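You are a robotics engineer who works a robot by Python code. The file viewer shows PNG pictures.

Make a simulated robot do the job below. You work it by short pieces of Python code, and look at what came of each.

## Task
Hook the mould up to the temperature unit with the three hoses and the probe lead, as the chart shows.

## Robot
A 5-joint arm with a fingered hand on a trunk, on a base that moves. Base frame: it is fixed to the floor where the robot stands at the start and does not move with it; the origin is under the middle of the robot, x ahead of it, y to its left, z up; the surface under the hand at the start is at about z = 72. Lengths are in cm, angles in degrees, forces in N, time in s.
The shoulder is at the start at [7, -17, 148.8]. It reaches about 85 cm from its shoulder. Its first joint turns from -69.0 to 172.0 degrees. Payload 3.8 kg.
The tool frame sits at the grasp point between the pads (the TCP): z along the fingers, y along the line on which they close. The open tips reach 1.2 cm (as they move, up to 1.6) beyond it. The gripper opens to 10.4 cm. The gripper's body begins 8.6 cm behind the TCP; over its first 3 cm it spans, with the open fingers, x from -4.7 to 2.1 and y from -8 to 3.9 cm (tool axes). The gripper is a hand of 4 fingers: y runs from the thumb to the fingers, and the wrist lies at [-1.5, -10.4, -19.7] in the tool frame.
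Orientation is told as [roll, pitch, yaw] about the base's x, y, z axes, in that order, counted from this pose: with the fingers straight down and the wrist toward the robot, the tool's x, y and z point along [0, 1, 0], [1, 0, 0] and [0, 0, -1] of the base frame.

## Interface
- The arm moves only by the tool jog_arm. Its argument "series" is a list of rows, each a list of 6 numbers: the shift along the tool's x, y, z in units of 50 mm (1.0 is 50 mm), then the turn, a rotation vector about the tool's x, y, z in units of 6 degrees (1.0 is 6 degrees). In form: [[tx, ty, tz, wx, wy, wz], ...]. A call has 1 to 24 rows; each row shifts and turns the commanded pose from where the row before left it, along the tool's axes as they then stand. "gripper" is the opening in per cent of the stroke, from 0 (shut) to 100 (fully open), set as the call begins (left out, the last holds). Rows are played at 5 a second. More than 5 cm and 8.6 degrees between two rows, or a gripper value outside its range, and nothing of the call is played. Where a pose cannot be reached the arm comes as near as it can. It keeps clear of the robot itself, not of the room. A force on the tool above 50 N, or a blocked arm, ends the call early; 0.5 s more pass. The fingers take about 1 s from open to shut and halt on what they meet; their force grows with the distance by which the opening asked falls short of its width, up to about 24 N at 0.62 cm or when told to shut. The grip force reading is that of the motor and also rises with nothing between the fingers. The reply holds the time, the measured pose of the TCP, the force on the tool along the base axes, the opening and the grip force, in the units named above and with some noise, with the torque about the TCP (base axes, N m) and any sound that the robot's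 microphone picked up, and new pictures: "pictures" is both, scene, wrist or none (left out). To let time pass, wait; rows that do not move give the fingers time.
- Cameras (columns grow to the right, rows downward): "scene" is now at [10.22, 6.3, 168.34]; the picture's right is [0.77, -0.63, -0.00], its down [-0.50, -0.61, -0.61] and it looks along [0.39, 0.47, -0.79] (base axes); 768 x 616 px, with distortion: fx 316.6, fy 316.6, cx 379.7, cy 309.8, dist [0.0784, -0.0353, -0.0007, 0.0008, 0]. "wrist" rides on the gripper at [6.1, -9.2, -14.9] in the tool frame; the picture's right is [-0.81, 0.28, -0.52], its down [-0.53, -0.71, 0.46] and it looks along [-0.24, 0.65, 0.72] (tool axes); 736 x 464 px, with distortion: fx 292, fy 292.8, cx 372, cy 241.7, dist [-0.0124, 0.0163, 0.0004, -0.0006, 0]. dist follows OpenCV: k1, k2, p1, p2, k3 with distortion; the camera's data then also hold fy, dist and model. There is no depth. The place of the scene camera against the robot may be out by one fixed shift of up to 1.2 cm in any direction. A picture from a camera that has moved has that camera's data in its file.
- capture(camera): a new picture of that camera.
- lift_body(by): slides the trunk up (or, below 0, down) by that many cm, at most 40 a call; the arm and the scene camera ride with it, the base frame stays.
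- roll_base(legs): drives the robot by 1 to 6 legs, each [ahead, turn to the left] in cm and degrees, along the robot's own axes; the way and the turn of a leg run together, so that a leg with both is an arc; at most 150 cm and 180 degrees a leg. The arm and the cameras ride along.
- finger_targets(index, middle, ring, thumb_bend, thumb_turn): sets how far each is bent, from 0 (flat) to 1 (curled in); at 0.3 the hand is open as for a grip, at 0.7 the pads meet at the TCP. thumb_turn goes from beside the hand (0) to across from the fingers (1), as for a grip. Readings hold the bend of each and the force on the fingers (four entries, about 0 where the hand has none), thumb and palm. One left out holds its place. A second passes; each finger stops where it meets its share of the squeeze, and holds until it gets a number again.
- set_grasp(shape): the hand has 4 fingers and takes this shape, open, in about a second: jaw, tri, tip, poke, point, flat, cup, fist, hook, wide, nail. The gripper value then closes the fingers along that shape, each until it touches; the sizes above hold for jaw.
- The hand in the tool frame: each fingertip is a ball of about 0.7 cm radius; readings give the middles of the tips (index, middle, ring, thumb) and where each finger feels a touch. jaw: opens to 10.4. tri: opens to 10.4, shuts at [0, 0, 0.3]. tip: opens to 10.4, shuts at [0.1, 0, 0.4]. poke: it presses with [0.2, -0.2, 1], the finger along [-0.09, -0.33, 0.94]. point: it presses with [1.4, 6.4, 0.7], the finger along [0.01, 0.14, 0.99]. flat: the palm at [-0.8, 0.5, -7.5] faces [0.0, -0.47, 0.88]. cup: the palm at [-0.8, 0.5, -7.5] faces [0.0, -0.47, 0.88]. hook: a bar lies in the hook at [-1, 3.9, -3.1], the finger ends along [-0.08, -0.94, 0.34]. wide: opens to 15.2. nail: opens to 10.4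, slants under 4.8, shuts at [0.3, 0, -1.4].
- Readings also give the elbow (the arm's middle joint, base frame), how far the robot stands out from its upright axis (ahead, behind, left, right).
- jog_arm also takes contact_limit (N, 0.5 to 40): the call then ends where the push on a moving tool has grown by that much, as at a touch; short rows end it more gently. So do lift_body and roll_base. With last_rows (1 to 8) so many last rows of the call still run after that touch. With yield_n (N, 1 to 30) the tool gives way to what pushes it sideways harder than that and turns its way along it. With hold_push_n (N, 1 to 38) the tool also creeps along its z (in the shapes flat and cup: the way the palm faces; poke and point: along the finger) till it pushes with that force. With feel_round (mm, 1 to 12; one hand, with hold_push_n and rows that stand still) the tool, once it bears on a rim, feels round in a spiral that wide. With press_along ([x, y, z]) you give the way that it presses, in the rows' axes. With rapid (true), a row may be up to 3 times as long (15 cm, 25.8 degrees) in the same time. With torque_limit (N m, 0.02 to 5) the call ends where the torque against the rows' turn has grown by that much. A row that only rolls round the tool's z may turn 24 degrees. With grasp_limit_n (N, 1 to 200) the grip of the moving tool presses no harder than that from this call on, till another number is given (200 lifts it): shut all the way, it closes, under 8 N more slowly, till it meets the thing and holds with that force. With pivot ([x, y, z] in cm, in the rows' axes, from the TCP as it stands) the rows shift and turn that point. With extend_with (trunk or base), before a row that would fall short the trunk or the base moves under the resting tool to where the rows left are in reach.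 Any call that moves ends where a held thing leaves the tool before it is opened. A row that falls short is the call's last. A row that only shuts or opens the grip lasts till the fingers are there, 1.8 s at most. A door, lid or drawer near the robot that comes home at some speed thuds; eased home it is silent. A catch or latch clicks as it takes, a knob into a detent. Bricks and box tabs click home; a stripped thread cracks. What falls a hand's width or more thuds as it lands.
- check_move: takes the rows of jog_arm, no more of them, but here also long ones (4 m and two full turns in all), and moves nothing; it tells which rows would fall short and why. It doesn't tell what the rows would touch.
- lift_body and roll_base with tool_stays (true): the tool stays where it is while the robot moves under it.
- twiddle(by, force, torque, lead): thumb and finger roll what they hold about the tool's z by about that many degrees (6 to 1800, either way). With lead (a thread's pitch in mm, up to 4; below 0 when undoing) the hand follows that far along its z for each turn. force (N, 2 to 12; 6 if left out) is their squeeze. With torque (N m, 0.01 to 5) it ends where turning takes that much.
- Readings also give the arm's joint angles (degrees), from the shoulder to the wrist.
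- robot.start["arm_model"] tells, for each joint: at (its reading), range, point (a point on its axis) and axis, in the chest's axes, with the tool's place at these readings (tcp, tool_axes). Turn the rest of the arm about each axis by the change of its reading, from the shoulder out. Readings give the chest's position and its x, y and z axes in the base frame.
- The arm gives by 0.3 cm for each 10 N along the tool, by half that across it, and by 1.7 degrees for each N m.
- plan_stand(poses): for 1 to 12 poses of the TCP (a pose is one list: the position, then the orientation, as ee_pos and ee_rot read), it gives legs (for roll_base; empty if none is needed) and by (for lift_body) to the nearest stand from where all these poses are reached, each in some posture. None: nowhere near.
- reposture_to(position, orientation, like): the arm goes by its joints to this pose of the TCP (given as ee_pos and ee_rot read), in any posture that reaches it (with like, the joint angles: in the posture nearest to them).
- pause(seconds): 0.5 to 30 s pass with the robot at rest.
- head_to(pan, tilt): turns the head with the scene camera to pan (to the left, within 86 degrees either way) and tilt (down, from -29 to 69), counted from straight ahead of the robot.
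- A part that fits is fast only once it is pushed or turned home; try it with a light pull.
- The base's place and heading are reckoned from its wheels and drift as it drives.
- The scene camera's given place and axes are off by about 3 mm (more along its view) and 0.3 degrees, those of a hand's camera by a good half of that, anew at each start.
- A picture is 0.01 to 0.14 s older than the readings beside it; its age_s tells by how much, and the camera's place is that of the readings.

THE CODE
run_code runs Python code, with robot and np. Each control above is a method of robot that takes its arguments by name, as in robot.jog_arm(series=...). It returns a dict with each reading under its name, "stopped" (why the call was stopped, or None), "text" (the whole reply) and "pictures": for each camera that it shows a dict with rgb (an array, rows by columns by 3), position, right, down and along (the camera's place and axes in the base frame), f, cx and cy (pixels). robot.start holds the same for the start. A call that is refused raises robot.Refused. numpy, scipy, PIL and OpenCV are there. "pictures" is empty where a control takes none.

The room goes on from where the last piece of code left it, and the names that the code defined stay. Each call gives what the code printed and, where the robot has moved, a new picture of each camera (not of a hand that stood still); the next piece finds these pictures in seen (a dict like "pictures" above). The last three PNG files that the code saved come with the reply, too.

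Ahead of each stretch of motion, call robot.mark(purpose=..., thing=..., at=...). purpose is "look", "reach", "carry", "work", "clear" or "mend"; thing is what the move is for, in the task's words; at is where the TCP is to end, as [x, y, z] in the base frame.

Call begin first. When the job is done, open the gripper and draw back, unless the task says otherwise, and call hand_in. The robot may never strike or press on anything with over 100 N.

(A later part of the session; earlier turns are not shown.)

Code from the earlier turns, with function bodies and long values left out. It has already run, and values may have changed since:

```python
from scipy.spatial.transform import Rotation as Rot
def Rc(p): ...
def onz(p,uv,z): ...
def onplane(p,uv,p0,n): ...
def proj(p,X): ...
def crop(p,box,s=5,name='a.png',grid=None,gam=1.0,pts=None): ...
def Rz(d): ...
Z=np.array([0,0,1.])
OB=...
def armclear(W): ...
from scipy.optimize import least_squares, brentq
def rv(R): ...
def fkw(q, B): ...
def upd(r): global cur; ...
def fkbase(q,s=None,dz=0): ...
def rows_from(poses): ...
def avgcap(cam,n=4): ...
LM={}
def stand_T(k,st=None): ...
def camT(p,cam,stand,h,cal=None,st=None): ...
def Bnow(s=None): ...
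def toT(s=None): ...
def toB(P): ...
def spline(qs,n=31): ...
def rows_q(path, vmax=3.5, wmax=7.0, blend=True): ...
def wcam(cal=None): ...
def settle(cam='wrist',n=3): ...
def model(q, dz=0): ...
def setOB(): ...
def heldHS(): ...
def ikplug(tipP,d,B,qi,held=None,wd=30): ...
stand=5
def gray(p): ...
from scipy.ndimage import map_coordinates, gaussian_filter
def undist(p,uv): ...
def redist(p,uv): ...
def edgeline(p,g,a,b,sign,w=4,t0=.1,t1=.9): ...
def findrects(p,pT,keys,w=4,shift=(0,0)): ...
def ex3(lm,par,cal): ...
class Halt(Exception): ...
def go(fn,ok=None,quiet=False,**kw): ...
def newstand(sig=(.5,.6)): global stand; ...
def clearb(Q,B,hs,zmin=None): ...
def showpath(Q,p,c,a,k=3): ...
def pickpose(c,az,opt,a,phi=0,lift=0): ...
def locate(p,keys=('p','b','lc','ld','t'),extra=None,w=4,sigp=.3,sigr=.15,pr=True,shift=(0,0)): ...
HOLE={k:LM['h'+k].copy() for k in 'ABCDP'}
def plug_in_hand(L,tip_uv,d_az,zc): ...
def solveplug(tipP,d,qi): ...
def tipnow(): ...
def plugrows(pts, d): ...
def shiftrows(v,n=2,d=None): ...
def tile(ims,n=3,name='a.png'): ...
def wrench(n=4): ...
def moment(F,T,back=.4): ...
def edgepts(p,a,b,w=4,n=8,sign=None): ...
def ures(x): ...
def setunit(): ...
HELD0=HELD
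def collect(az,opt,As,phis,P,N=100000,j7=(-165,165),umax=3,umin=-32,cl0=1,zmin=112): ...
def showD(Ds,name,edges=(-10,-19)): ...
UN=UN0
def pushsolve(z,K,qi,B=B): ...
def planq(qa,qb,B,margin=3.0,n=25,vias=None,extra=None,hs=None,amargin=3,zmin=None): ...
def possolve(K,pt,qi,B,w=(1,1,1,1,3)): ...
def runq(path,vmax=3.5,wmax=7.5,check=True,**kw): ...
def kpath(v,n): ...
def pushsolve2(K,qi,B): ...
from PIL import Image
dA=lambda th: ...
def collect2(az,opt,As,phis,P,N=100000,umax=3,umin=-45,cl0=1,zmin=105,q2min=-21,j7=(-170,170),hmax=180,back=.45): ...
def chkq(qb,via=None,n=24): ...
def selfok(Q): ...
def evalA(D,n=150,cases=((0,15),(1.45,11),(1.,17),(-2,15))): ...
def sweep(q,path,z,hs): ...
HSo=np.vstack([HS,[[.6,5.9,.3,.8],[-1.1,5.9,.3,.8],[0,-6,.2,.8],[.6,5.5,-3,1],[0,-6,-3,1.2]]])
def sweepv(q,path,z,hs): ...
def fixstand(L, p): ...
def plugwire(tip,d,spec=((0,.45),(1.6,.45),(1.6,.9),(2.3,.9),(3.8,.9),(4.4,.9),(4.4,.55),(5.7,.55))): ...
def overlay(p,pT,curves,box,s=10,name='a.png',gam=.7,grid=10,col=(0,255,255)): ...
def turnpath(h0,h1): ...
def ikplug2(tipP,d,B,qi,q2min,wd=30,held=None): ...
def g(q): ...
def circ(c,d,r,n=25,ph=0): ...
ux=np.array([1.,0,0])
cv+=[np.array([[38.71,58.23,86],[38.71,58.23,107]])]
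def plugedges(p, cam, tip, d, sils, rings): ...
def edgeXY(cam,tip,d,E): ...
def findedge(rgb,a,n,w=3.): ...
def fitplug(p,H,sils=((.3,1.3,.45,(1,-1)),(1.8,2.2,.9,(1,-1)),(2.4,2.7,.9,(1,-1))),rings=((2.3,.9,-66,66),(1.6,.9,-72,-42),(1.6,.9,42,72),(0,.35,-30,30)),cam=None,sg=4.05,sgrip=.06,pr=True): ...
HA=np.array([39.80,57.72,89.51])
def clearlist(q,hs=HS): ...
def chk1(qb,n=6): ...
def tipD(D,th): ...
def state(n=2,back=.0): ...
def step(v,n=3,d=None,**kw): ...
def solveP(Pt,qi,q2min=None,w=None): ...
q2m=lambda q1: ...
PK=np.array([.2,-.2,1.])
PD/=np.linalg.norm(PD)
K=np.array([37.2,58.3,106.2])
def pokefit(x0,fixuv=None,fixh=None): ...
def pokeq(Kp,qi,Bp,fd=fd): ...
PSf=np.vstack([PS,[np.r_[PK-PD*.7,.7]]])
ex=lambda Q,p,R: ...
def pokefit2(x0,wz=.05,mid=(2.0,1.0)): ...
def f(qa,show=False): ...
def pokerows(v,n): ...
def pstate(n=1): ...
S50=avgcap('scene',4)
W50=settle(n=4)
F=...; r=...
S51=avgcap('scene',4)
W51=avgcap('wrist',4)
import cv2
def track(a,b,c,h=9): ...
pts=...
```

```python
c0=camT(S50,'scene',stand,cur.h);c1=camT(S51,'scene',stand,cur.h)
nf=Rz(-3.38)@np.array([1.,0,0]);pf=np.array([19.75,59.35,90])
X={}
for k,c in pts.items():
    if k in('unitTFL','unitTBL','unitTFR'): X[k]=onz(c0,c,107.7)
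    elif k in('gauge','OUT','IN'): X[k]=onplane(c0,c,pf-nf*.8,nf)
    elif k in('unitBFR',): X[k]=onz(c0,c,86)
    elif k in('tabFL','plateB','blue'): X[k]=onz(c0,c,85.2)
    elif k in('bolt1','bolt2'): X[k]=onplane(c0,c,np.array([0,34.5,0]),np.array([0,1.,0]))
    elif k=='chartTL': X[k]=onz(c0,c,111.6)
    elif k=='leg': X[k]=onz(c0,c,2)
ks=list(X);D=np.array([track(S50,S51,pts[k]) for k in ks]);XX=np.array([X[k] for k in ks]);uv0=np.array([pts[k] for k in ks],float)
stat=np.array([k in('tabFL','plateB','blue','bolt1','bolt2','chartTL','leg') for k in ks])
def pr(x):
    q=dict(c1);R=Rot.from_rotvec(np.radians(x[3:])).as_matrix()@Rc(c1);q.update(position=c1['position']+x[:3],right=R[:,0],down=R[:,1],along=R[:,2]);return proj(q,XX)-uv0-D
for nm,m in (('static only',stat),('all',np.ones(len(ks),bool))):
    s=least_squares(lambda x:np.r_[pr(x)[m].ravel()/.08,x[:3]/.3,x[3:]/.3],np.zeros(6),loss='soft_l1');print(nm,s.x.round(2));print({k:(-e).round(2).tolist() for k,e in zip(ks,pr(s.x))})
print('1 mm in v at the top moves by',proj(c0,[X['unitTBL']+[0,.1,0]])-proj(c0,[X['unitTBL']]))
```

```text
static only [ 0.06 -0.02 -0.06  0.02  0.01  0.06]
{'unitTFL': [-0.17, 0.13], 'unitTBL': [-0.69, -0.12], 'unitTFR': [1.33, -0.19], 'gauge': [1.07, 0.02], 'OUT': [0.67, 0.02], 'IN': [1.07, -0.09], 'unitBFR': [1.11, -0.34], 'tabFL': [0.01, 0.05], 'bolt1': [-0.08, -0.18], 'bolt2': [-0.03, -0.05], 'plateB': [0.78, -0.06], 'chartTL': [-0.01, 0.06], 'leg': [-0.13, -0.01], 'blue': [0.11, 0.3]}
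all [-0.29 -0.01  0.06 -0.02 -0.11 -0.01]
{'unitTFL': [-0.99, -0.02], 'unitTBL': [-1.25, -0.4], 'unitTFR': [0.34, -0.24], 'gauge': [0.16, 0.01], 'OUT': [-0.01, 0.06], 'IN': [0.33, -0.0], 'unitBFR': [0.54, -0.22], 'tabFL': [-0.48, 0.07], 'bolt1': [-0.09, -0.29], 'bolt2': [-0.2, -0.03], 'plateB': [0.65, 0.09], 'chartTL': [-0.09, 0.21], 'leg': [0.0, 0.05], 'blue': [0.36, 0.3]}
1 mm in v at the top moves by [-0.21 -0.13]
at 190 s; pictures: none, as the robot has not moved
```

```python
un=~stat
def pr2(x):
    q=dict(c1);R=Rot.from_rotvec(np.radians(x[3:6])).as_matrix()@Rc(c1);q.update(position=c1['position']+x[:3],right=R[:,0],down=R[:,1],along=R[:,2])
    Y=XX.copy();c=OB['unit'][0]*[1,1,0]+[0,0,85.1];Y[un]=(Y[un]-c)@Rot.from_rotvec(np.radians(x[9:12])).as_matrix().T+c+x[6:9];return proj(q,Y)-uv0-D
s=least_squares(lambda x:np.r_[pr2(x).ravel()/.1,x[:3]/.3,x[3:6]/.3,x[6:8]/2,x[8]/.1,x[9:11]/.5,x[11]/5],np.zeros(12),loss='soft_l1');print(s.x.round(2),pr2(s.x).round(2).tolist())
tile([crop(w_,(230,130,450,430),3,None,20,.6) for w_ in (W50,W51)],2)
```

```text
[ 0.06 -0.02 -0.06  0.02  0.    0.06  0.1   0.1  -0.03  0.02 -0.03  0.87] [[-0.06, 0.12], [0.06, -0.06], [0.01, 0.03], [-0.01, -0.06], [0.01, 0.0], [0.06, -0.06], [-0.11, 0.04], [-0.01, -0.05], [0.08, 0.18], [0.04, 0.06], [-0.78, 0.07], [0.02, -0.06], [0.12, 0.02], [-0.12, -0.29]]
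at 190 s; pictures: a.png
```

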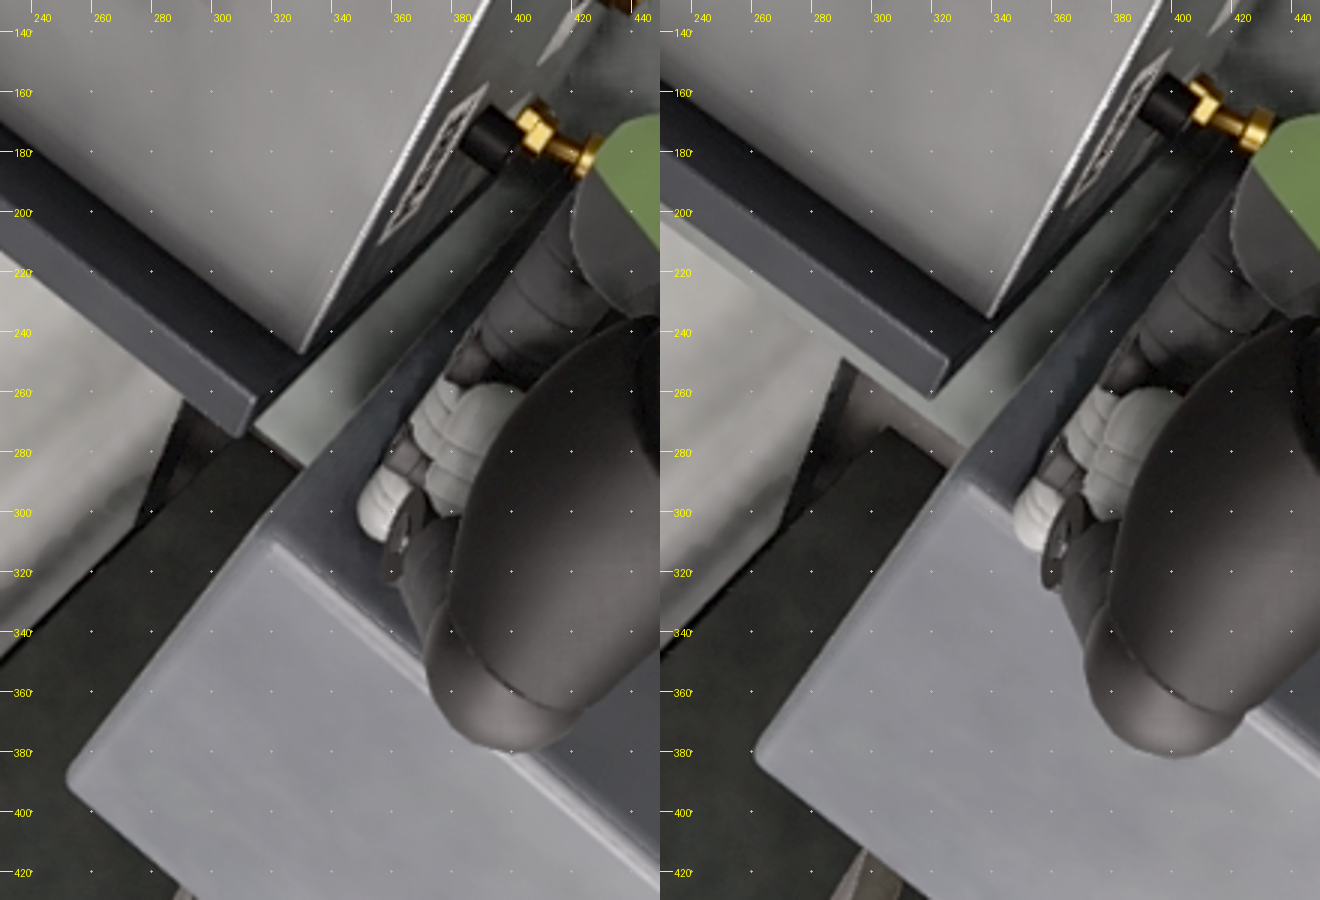

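```python
def unitmove(S):
    c1=camT(S,'scene',stand,cur.h);D=np.array([track(S50,S,pts[k]) for k in ks]);m=np.array([k not in('plateB','blue') for k in ks])
    def pr2(x):
        q=dict(c1);R=Rot.from_rotvec(np.radians(x[3:6])).as_matrix()@Rc(c1);q.update(position=c1['position']+x[:3],right=R[:,0],down=R[:,1],along=R[:,2])
        Y=XX.copy();c=UC0;Y[un]=(Y[un]-c)@Rot.from_rotvec(np.radians(x[9:12])).as_matrix().T+c+x[6:9];return (proj(q,Y)-uv0-D)[m]
    s=least_squares(lambda x:np.r_[pr2(x).ravel()/.1,x[:3]/.3,x[3:6]/.3,x[6:8]/2,x[8]/.1,x[9:11]/.5,x[11]/5],np.zeros(12),loss='soft_l1')
    cr=Rz(s.x[11])@(np.array([38.71,58.23,85.1])-UC0)+UC0+s.x[6:9];print('unit shift',s.x[6:9].round(2),'rot',s.x[9:].round(2),'corner',cr.round(2),'rms %.2f'%np.sqrt((pr2(s.x)**2).mean()));return s.x,cr
UC0=OB['unit'][0]*[1,1,0]+[0,0,85.1]
r=upd(robot.jog_arm(series=pokerows([.75,.6,-.15],4)));print(r['stopped'],r['force'])
F=pstate();S52=avgcap('scene',4);unitmove(S52)
```

```text
None [10.7, -34.9, -4.2]
F [  2.  -36.9  -4.4] |F| 37.2 tip [ 37.43  58.21 107.75] tool [ 0.27 -0.25  0.18] touch [ 37.14  58.88 107.27] [37.3, 0.0, 0.0, 0.1, 0.0, 0.0] [ 46.7 -11.8  86.5 -83.8 151. ]
unit shift [ 0.35  0.3  -0.01] rot [-0.05 -0.16  2.29] corner [39.55 58.89 85.09] rms 0.12
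at 192 s; pictures: scene, wrist
```

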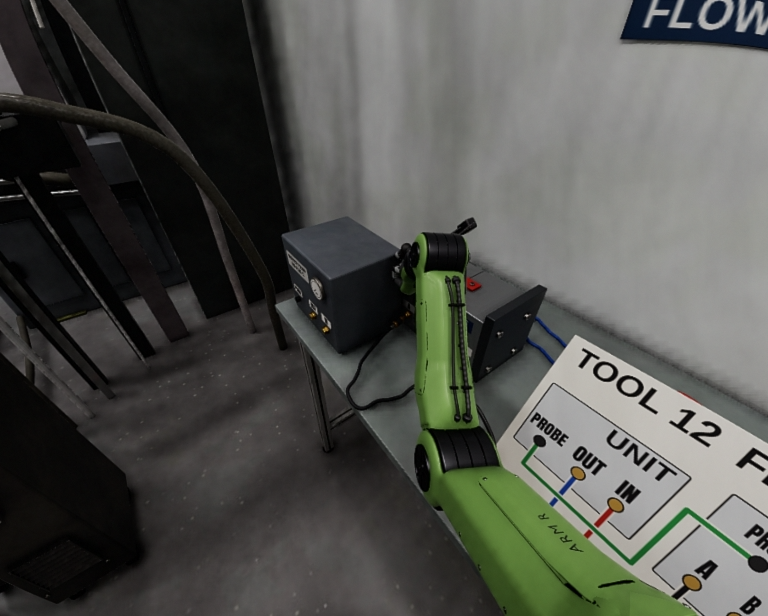

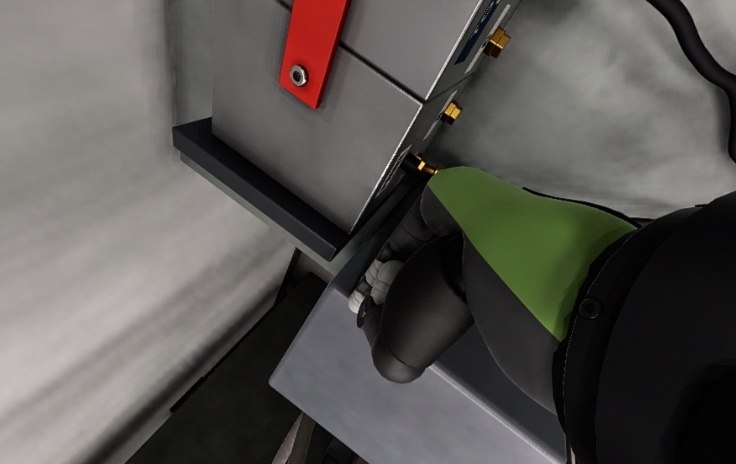

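```python
r=upd(robot.jog_arm(series=pokerows([.92,.74,-.05],4)));print(r['stopped'],r['force'])
S53=avgcap('scene',4);xU,cr=unitmove(S53);P,R=toT();print(P+R@cur.tips[0],cur.tips[0],r['finger forces'])
```

```text
None [9.3, -38.0, 1.6]
unit shift [ 0.6   0.67 -0.06] rot [-0.09 -0.28  4.32] corner [40.23 59.6  85.04] rms 0.19
[ 38.14  58.98 107.94] [ 0.24 -0.02  0.31] [39.5, 0.1, 0.0, 0.0, 0.0, 0.0]
at 193 s; pictures: scene, wrist
```

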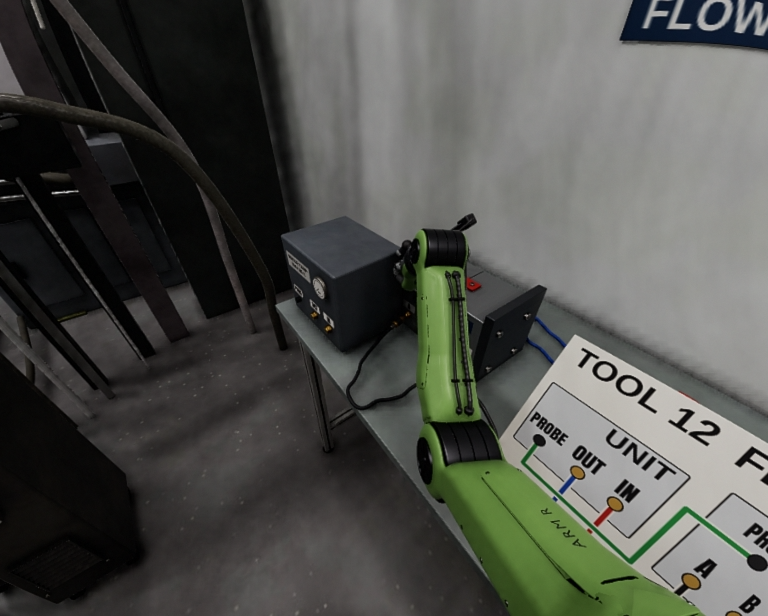

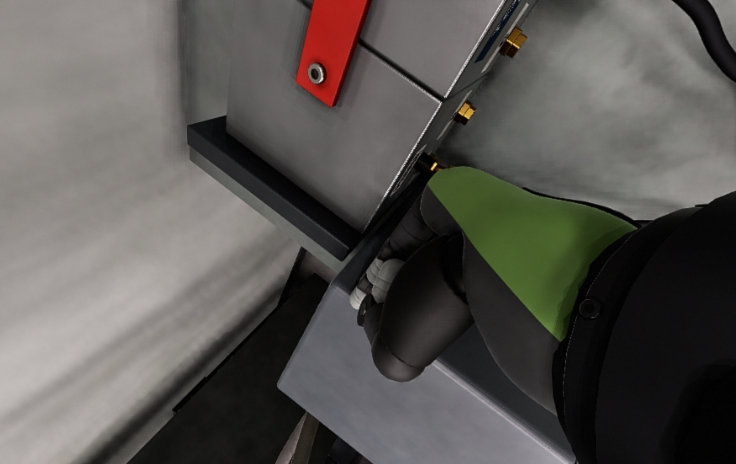

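```python
UN.update(c=cr[:2].copy(),yaw=-3.38+xU[11]);setunit();print(OB['unit'])
B=Bnow();P,R=toT()
HELDg=dict(tip=np.array([4.4*.978-.25,0,.25+4.4*.208]),d=np.array([.978,0,.208]),opt=1)
dP_=dA(13)*np.cos(np.radians(5))+Z*np.sin(np.radians(5));tipA=np.array([40.15,57.8,89.5])
qg,e,ph=ikplug(tipA,dP_,B,[45,-10,60,-85,148],HELDg);print(qg.round(1),e,ph)
for dep in (.35,1.6):
    q,e,ph=ikplug(HA+[dep,0,0],ux,B,qg,HELD0);print(dep,q.round(1),e,ph,q[1]-q2m(q[0]),clearlist(q),armclear(fkw(q,B)[2][None]))
Pg,Rg=fkw(qg,B)[:2]
qw=solveP(Pg-Rg[:,2]*7+[-1.5,0,2.5],qg,q2m);print(qw.round(1),clearlist(qw,HSo),model(qw)[0])
qr=pokeq(fkw(cur.q,B)[0]+fkw(cur.q,B)[1]@PK+[-1.2,-4.5,-.8],cur.q,B,R@PD)[0]
Q=spline([cur.q,qr,qw],17);p,R_,c,a=clearb(Q,B,PSf);showpath(Q,p,c,a,2)
rows,_=rows_q(Q,2.5,6);print(len(rows),robot.check_move(series=rows)['text'][:60])
```

```text
(array([30.54, 71.44, 96.5 ]), array([ 9.5, 12. , 11.4]), array([[ 1.  , -0.02,  0.  ],
       [ 0.02,  1.  ,  0.  ],
       [ 0.  ,  0.  ,  1.  ]]))
[ 44.3  -9.7  65.6 -82.4 143.3] 0.0037802381700026283 62.396426306269966
0.35 [ 45.6 -11.   63.8 -82.1 161.4] 2.7525743730544455e-11 65.24146081341217 5.70770417174529 {'unit': (0.22, 30), 'mould': (1.89, 51), 'table': (2.13, 13), 'plugA': (-1.53, 0)} [5.14]
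1.6 [ 48.7 -10.   59.1 -82.5 161.2] 2.590319624632582e-11 62.83986137225766 7.56918423643916 {'unit': (0.17, 30), 'mould': (2.02, 51), 'table': (2.24, 13), 'nutB': (1.67, 5), 'probe': (2.16, 35), 'plugA': (-1.57, 0)} [4.78]
[  42.8   -8.6   83.9 -107.7  142.2] {} [34.31 50.32 94.79]
    [ 48. -11.  84. -82. 151.] [ 37.9  58.5 107.3] hand 0.1 arm 5.3
    [ 45. -11.  89. -83. 150.] [ 37.5  56.9 107.5] hand 1.7 arm 5.2
    [ 43. -11.  94. -85. 150.] [ 37.1  55.3 107.4] hand 3.2 arm 5.0
    [ 41. -11.  97. -87. 149.] [ 36.7  54.1 106.7] hand 3.6 arm 4.9
    [ 40. -10.  98. -90. 148.] [ 36.3  53.2 105.1] hand 3.2 arm 4.8
    [ 40. -10.  96. -94. 147.] [ 35.9  52.6 102.7] hand 3.1 arm 4.6
    [ 40. -10.  93. -98. 145.] [35.5 52.  99.9] hand 3.3 arm 4.4
    [  42.   -9.   89. -103.  144.] [35.  51.2 97. ] hand 3.6 arm 4.2
    [  43.   -9.   84. -108.  142.] [34.3 50.1 94.3] hand 3.9 arm 3.9
9 every row is in reach
fingertips at the last pose, as now be
at 193 s; pictures: scene, wrist
```

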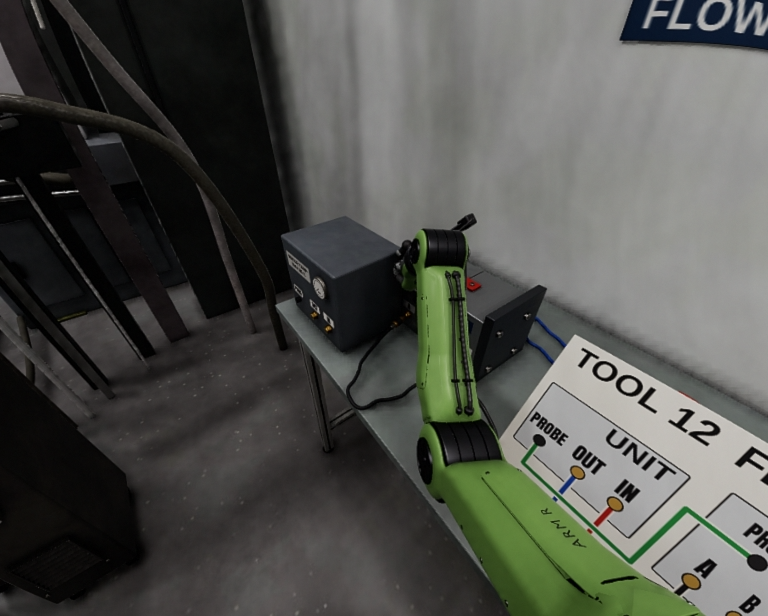

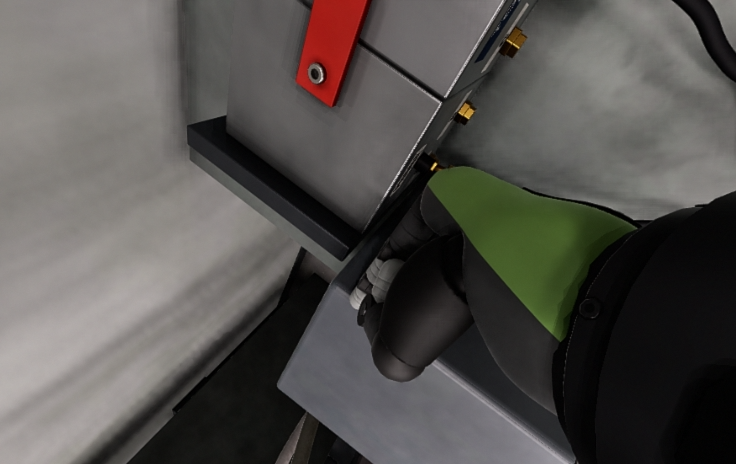

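```python
robot.mark(purpose='clear',thing='temperature unit',at=toB(P+[-1,-3,0]).round(1).tolist())
r=go('jog_arm',series=pokerows([-1.2,-5.2,-.2],4),quiet=True);print(r['force'],cur.q,toT()[0])
robot.mark(purpose='reach',thing='black hose plug hanging in port A',at=toB(Pg).round(1).tolist())
Q=spline([cur.q,qw],13);print(clearb(Q,Bnow(),PSf)[2].round(1))
runq(Q,3,7)
go('set_grasp',shape='tri',quiet=True)
W54=settle(n=6);S54=avgcap('scene',6);xU,cr=unitmove(S54);print(toT()[0],cur.tips)
```

```text
[0.1, -0.3, 0.7] [ 41.9 -10.7  96.1 -87.1 148.6] [ 36.82  55.56 107.25]
[3.2 3.3 3.  2.7 2.7 2.9 3.  3.1 3.3 3.5 3.6 3.8 4. ]
rows 6
stopped None; time_s 196.5; ee_pos [21.37, 57.48, 94.34]; ee_rot [11.5, 55.8, -62.0]; force [0.5, 0.7, -0.7]; torque [0.0, 0.03, -0.03]
finger_gap 0.0; gripper_force 0.0; finger forces [0.0, 0.0, 0.1, 0.0, 0.0, 0.1]
fingertips [[0.19, 0.02, 0.3], [-0.84, -0.42, -4.71], [-2.54, -0.73, -5.55], [0.62, -0.3, -4.07]]
joint angles [43.2, -8.8, 0.0, 83.4, 0.0, -107.5, 142.4]; chest position [-11.08, -1.54, 121.62]; 
  >> joints allow a turn about the tool's z of: [0.0, 0.0]
q err [ 0.41 -0.16 -0.46  0.17  0.23]
unit shift [ 0.69  0.52 -0.  ] rot [-0.3  -0.55  4.11] corner [40.28 59.42 85.1 ] rms 0.24
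[34.34 51.47 94.28] [[ 0.76  5.33  0.46]
 [-0.81  5.17  0.39]
 [-2.54 -0.73 -5.55]
 [ 0.06 -5.7   0.19]]
at 205 s; pictures: scene, wrist
```

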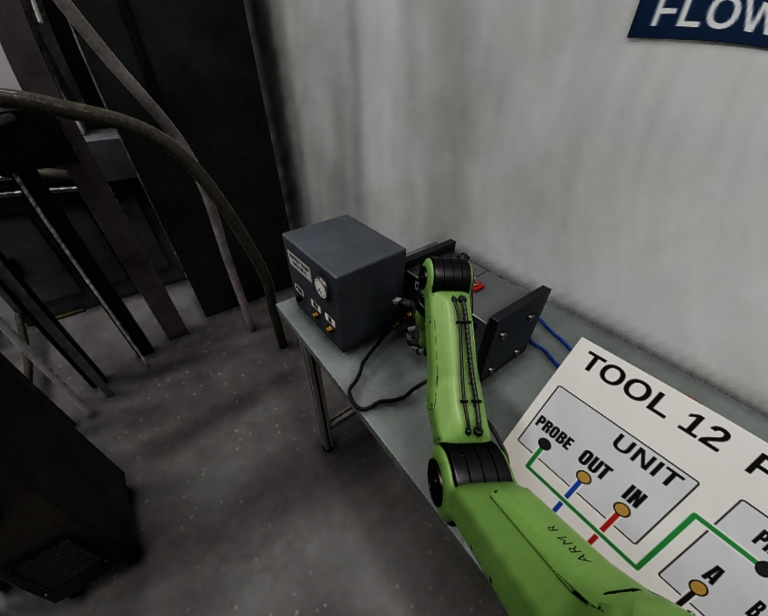

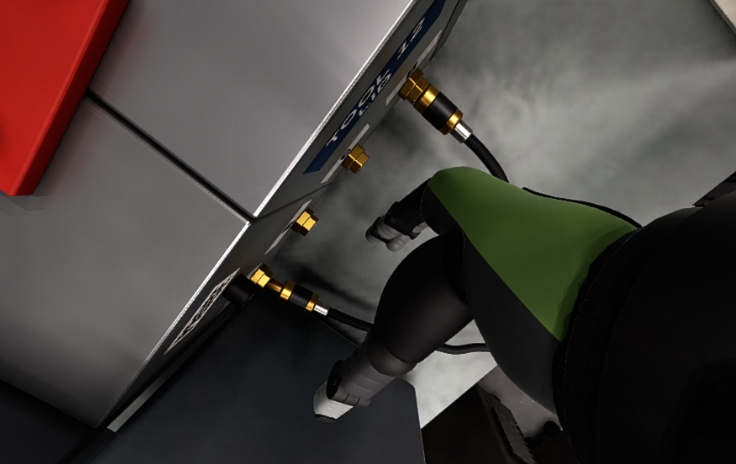

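```python
crop(W54,(225,250,345,335),12,'a.png',10,.45)
im1=crop(W54,(280,130,380,245),7,None,10,.6);im2=crop(S54,(385,295,435,345),16,None,10,.45);tile([im1,im2],2,'b.png')
```

```text
Traceback (most recent call last):
  File "code155", line 3, in <module>
    im1=crop(W54,(280,130,380,245),7,None,10,.6);im2=crop(S54,(385,295,435,345),16,None,10,.45);tile([im1,im2],2,'b.png')
                                                                                                ~~~~^^^^^^^^^^^^^^^^^^^^^
  File "code64", line 15, in tile
    Image.fromarray(np.vstack([np.hstack(ims[i:i+n]) for i in range(0,len(ims),n)])).save(name)
                               ~~~~~~~~~^^^^^^^^^^^^
ValueError: all the input array dimensions except for the concatenation axis must match exactly, but along dimension 0, the array at index 0 has size 805 and the array at index 1 has size 800
at 205 s; pictures: a.png
```

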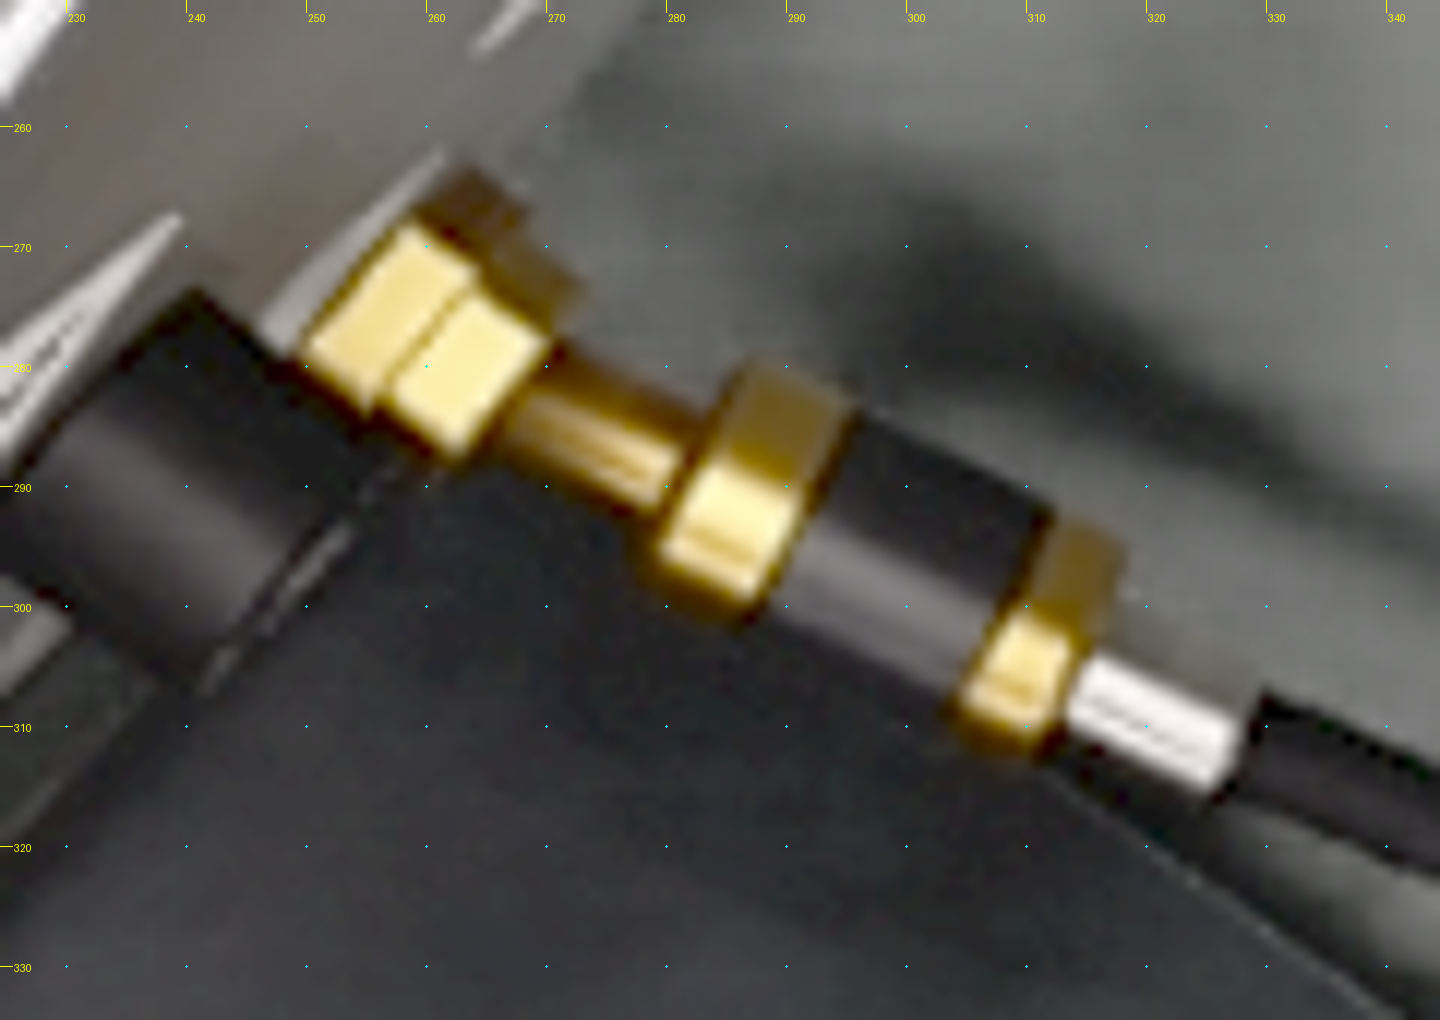

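```python
def tile(ims,n=3,name='a.png'):
    w=max(i.width for i in ims);h=max(i.height for i in ims);o=Image.new('RGB',(w*n,h*((len(ims)+n-1)//n)))
    for k,i in enumerate(ims): o.paste(i,((k%n)*w,(k//n)*h))
    o.save(name);return o
tile([im1,im2],2,'b.png')
c0=camT(S50,'scene',stand,cur.h)
ims=[overlay(S50,c0,[circ(HA+[-3.65,-.9,-z],dA(12),.9) for z in (0,1)]+[circ(HOLE['B'],ux,.9)],(385,300,435,345),15,None,gam=.45),crop(S53,(385,300,435,345),15,None,10,.45)];tile(ims,2,'a.png')
```

```text
at 205 s; pictures: b.png, a.png
```

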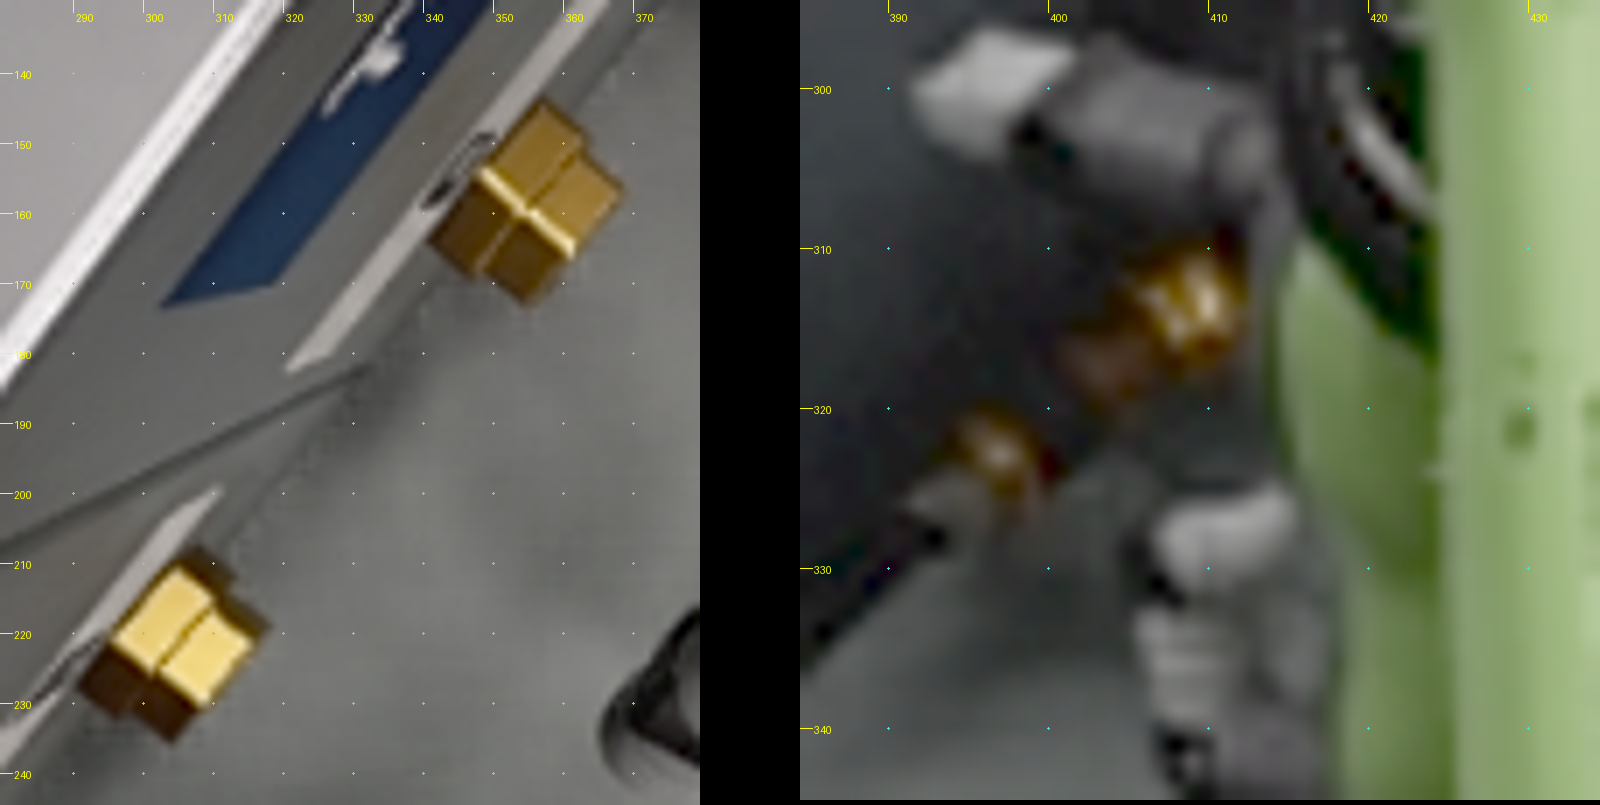

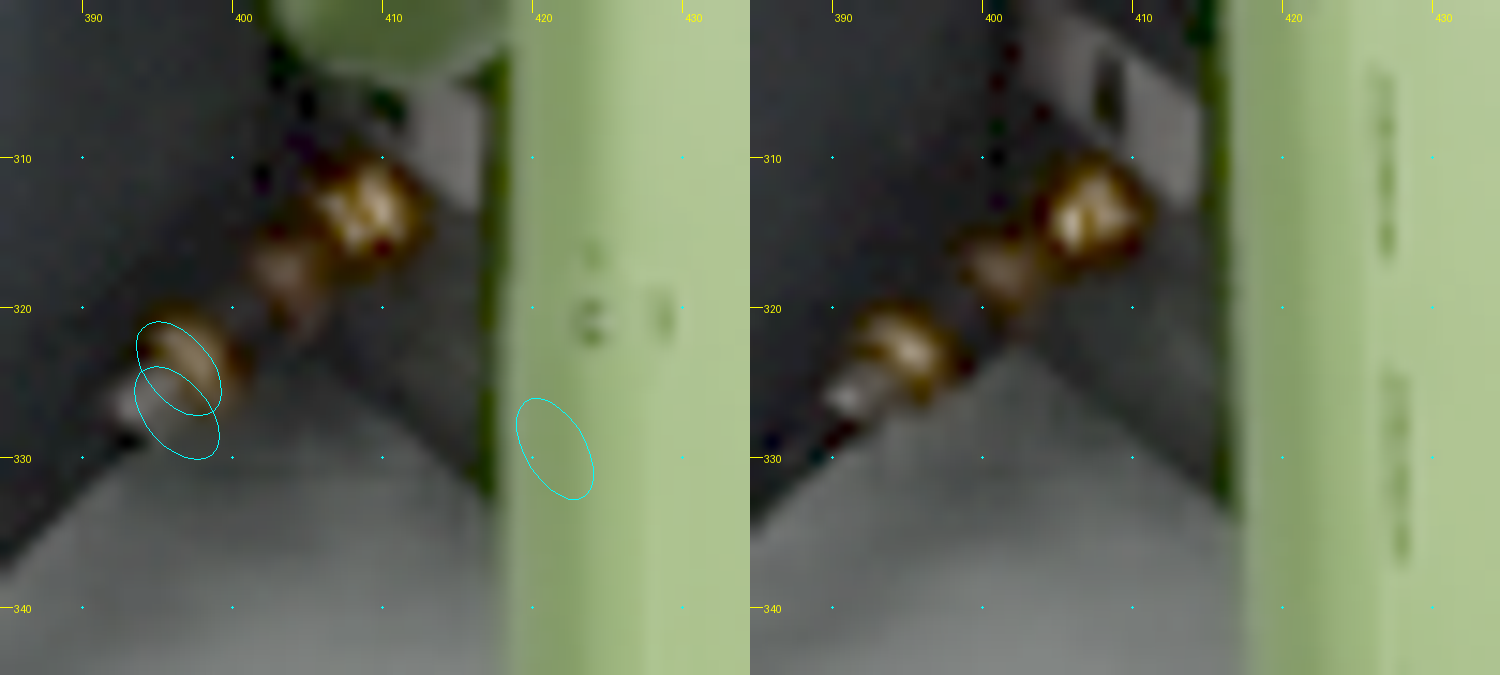

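```python
L54=locate(W54,keys=(),extra={'HA':(266.4,281.3),'HB':(311.2,227.3),'HC':(361.9,164.7),'tTL':(302.3,173.5),'tBL':(318.3,170.2),'pBR':(240,267),'lcTL':(320.2,182.8),'bBR':(311.3,199)},sigp=.25,sigr=.15)
print({k:(proj(L54,[LM[k]])-v).round(1) for k,v in L54['obs'].items()})
for z in (89.5,89.15,88.8):
    rr=onz(L54,(314,304),z);ff=onz(L54,(281.6,288.8),89.5+(z-89.5)*.35);dd=(ff-rr)/np.linalg.norm(ff-rr)
    print(z,rr.round(2),ff.round(2),'len %.2f'%np.linalg.norm(ff-rr),'az %.1f pitch %.1f'%(np.degrees(np.arctan2(dd[1],dd[0])),np.degrees(np.arcsin(dd[2]))),'tip',(ff+1.6*dd).round(2))
rr=onz(L54,(314,304),89.15);ff=onz(L54,(281.6,288.8),89.38);dP_=(ff-rr)/np.linalg.norm(ff-rr);tipA=rr+4.4*dP_
overlay(W54,L54,plugwire(tipA,dP_),(245,260,345,330),13,'a.png',gam=.45)
dT=np.array([np.cos(np.radians(10)),0,np.sin(np.radians(10))]);HELDg=dict(tip=np.array([-.22,-.05,.17])+4.4*dT,d=dT,opt=1)
HELD=HELDg;qg,e,ph=solveplug(tipA,dP_,qg);print(qg.round(1),e,ph,clearlist(qg));HELD=None
Pg,Rg=model(qg);qm=solveP(Pg-Rg[:,2]*2.6,qg,q2m);print(qm.round(1),model(qm)[0],(rr-model(qm)[0])@model(qm)[1])
```

```text
locate 8 shift [ 0.16  0.08  0.13 -0.02  0.37  0.22] rms 0.57 TCP [34.37 51.53 94.44]
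{'HA': array([0. , 1.5]), 'HB': array([0.1, 0.1]), 'HC': array([0. , 0.2]), 'tTL': array([-0.5,  0.2]), 'tBL': array([ 0.3, -0.5]), 'pBR': array([ 0.2, -0.1]), 'lcTL': array([-1.2,  0. ]), 'bBR': array([ 0.2, -0.9])}
89.5 [35.75 56.7  89.5 ] [38.56 57.35 89.5 ] len 2.88 az 13.0 pitch 0.0 tip [40.12 57.71 89.5 ]
89.15 [35.7  56.9  89.15] [38.56 57.42 89.38] len 2.92 az 10.3 pitch 4.5 tip [40.13 57.71 89.5 ]
88.8 [35.64 57.11 88.8 ] [38.55 57.5  89.26] len 2.97 az 7.6 pitch 8.8 tip [40.12 57.71 89.5 ]
[ 42.5  -9.6  69.2 -84.7 144.7] 2.967479939012484e-14 62.60316168607427 {'unit': (1.04, 30), 'mould': (1.81, 51), 'table': (1.1, 13), 'nutB': (1.61, 7), 'plugA': (-0.64, 0)}
[ 41.4  -8.9  75.3 -92.3 144.4] [35.78 54.44 90.33] [-0.18 -0.18  2.72]
at 205 s; pictures: a.png
```

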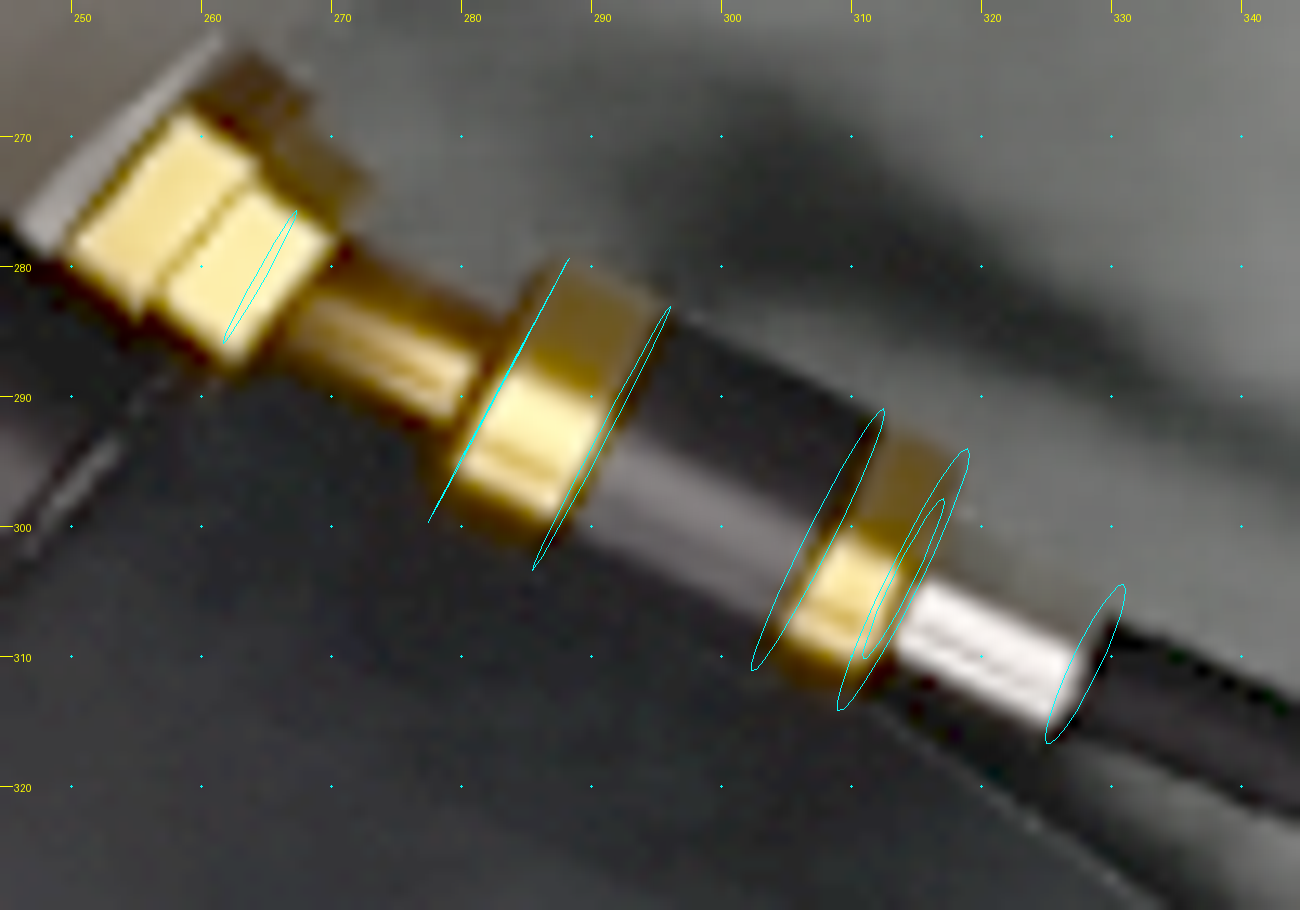

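```python
fixstand(L54,W54)
rr=onz(L54,(314,304),89.25);ff=onz(L54,(281.6,288.8),89.41);dP_=(ff-rr)/np.linalg.norm(ff-rr);tipA=rr+4.4*dP_
HELD=HELDg;qg,e,ph=solveplug(tipA,dP_,qg);HELD=None
Pg,Rg=model(qg);qm=solveP(Pg-Rg[:,2]*2.6,qg,q2m)
Q=spline([cur.q,qm],9);rows,_=rows_q(Q,1.2,4)
go('jog_arm',series=[[0]*6]+rows,gripper=29,grasp_limit_n=8)
W55=settle(n=6);pT=camT(W55,'wrist',stand,0);print(toT()[0],model(qm)[0])
overlay(W55,pT,plugwire(tipA,dP_)+cv,(240,170,400,350),7,'a.png',gam=.45)
```

```text
stand moved [0.03 0.06 0.15]
[jog_arm] stopped None; time_s 209.8; ee_pos [21.99, 60.68, 90.28]; ee_rot [13.3, 57.2, -62.3]; force [0.1, 0.5, 0.2]; torque [-0.04, 0.01, -0.01]
finger_gap 2.94; gripper_force 0.0; finger forces [0.0, 0.0, 0.0, 0.0, 0.0, 0.0]
fingertips [[0.87, 2.29, 0.41], [-0.98, 2.23, 0.39], [-2.54, -0.73, -5.55], [0.08, -2.36, 0.32]]
joint angles [43.9, -8.6, 0.0, 72.1, 0.0, -95.1, 143.7]; chest position [-11.08, -1.54, 121.62]; 
  >> joints allow a turn about the tool's z of: [0.0, 0.0]
[35.96 54.36 90.39] [35.97 54.45 90.58]
at 210 s; pictures: scene, wrist, a.png
```

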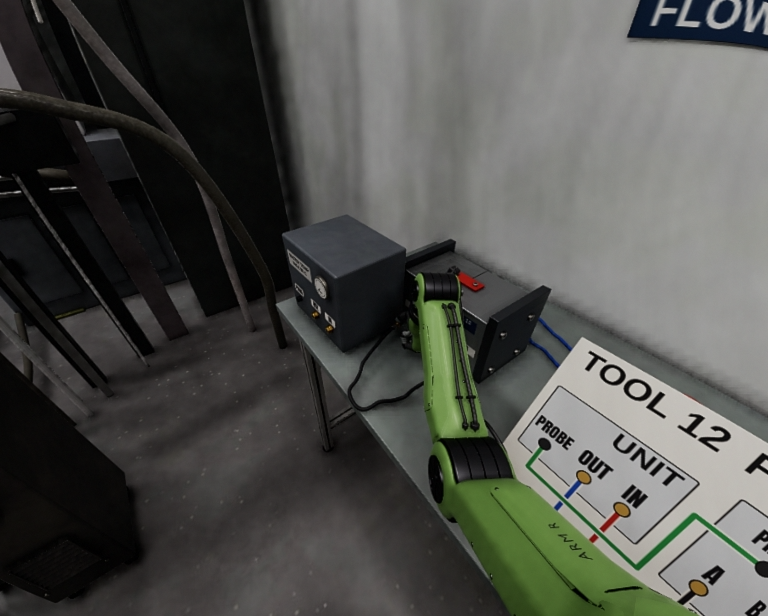

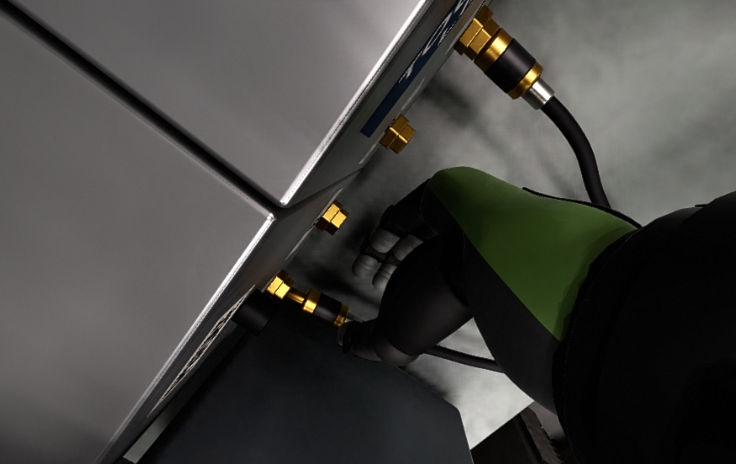

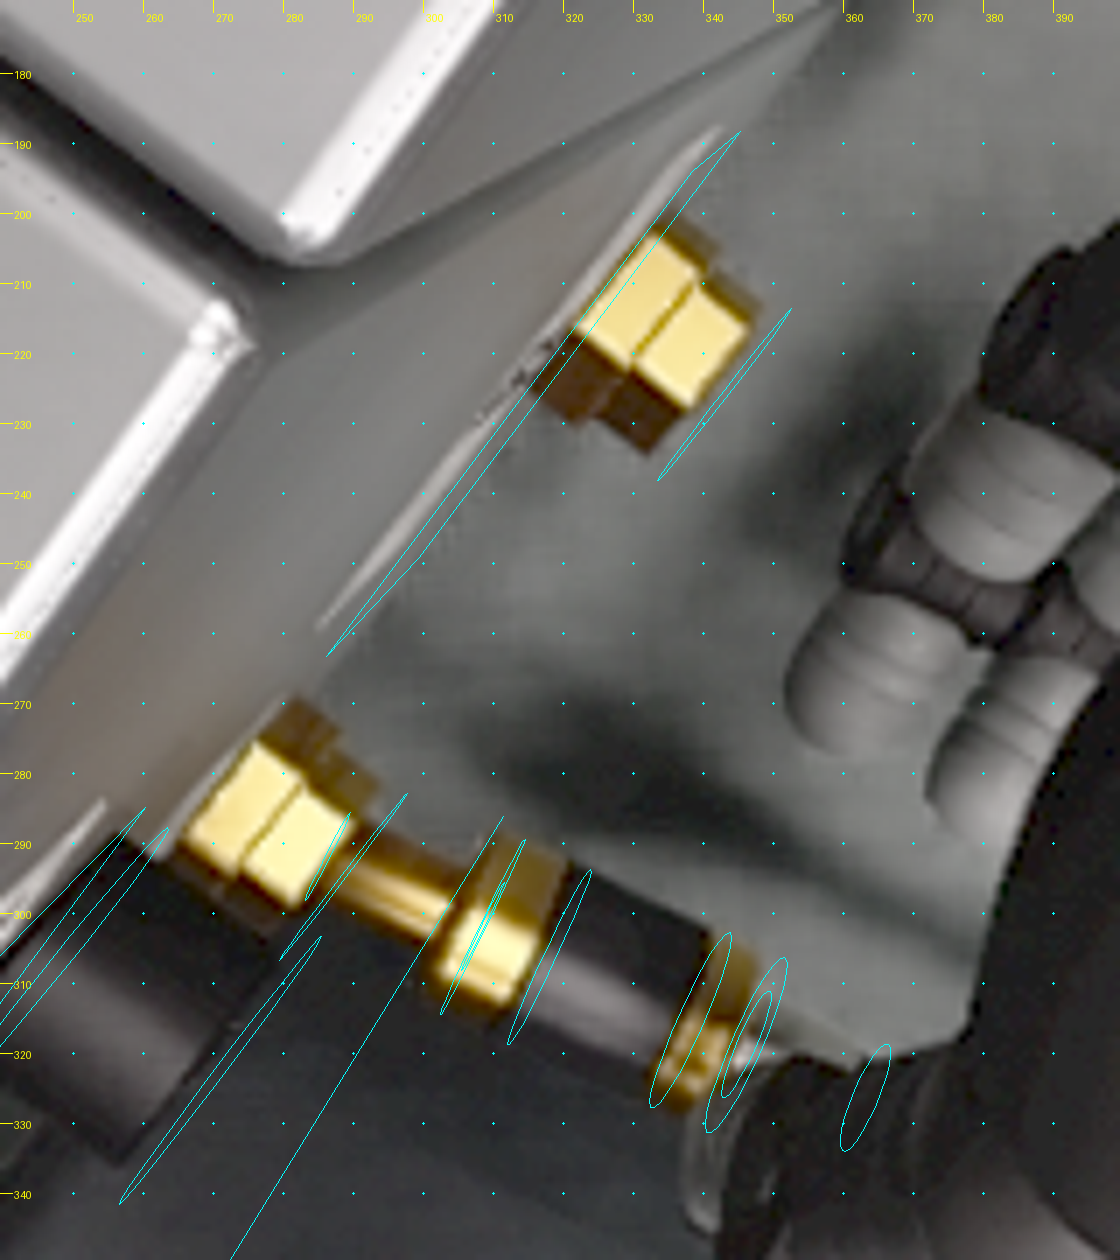

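```python
L55=locate(W55,keys=(),extra={'HA':(285.3,292.3),'HB':(340.3,223.9),'HP':(268.3,319.5),'pBR':(254.7,283.7),'bTL':(284.3,259.6)},sigp=.25,sigr=.15)
print({k:(proj(L55,[LM[k]])-v).round(1) for k,v in L55['obs'].items()})
rr=onz(L55,(342.8,317.3),89.25);ff=onz(L55,(305.2,300.3),89.41);print(rr,ff,np.linalg.norm(rr-ff));dP_=(ff-rr)/np.linalg.norm(ff-rr);tipA=rr+4.4*dP_
overlay(W55,L55,plugwire(tipA,dP_),(265,270,365,340),13,'a.png',gam=.45)
HELD=HELDg;qg,e,ph=solveplug(tipA,dP_,cur.q);HELD=None;print(qg,clearlist(qg))
Pg,Rg=model(qg);qm2=solveP(Pg-Rg[:,2]*1.3,(qg+cur.q)/2)
rows=rows_from([fkbase(q) for q in spline([cur.q,qm2,qg],5)])
r=go('jog_arm',series=rows,contact_limit=2)
W56=settle(n=6)
overlay(W56,wcam(),plugwire(HELDg['tip'],HELDg['d']),(265,245,405,345),10,'b.png',gam=.45)
```

```text
locate 5 shift [-0.14 -0.07 -0.03  0.22  0.18  0.04] rms 0.93 TCP [35.76 54.36 90.41]
{'HA': array([1., 0.]), 'HB': array([ 0. , -0.1]), 'HP': array([-0.9,  0.1]), 'pBR': array([ 0.6, -1.2]), 'bTL': array([-1.5,  1.6])}
[35.74 56.92 89.25] [38.49 57.44 89.41] 2.800103524006173
[ 44.76  -9.38  66.38 -86.89 144.53] {'unit': (0.98, 30), 'mould': (2.13, 51), 'table': (1.33, 13), 'nutB': (1.51, 6), 'plugA': (-0.75, 0)}
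[jog_arm] stopped None; time_s 211.3; ee_pos [21.56, 63.02, 89.24]; ee_rot [16.7, 59.9, -59.9]; force [0.5, -0.6, 0.4]; torque [0.02, -0.02, -0.01]
finger_gap 2.94; gripper_force 0.0; finger forces [0.1, 0.0, 0.0, 0.0, 0.1, 0.0]
fingertips [[0.87, 2.29, 0.41], [-0.98, 2.23, 0.39], [-2.54, -0.73, -5.55], [0.08, -2.36, 0.32]]
joint angles [44.8, -9.5, 0.0, 66.4, 0.0, -87.2, 144.6]; chest position [-11.08, -1.53, 121.62]; 
  >> joints allow a turn about the tool's z of: [0.0, 0.0]
at 211 s; pictures: scene, wrist, a.png, b.png
```

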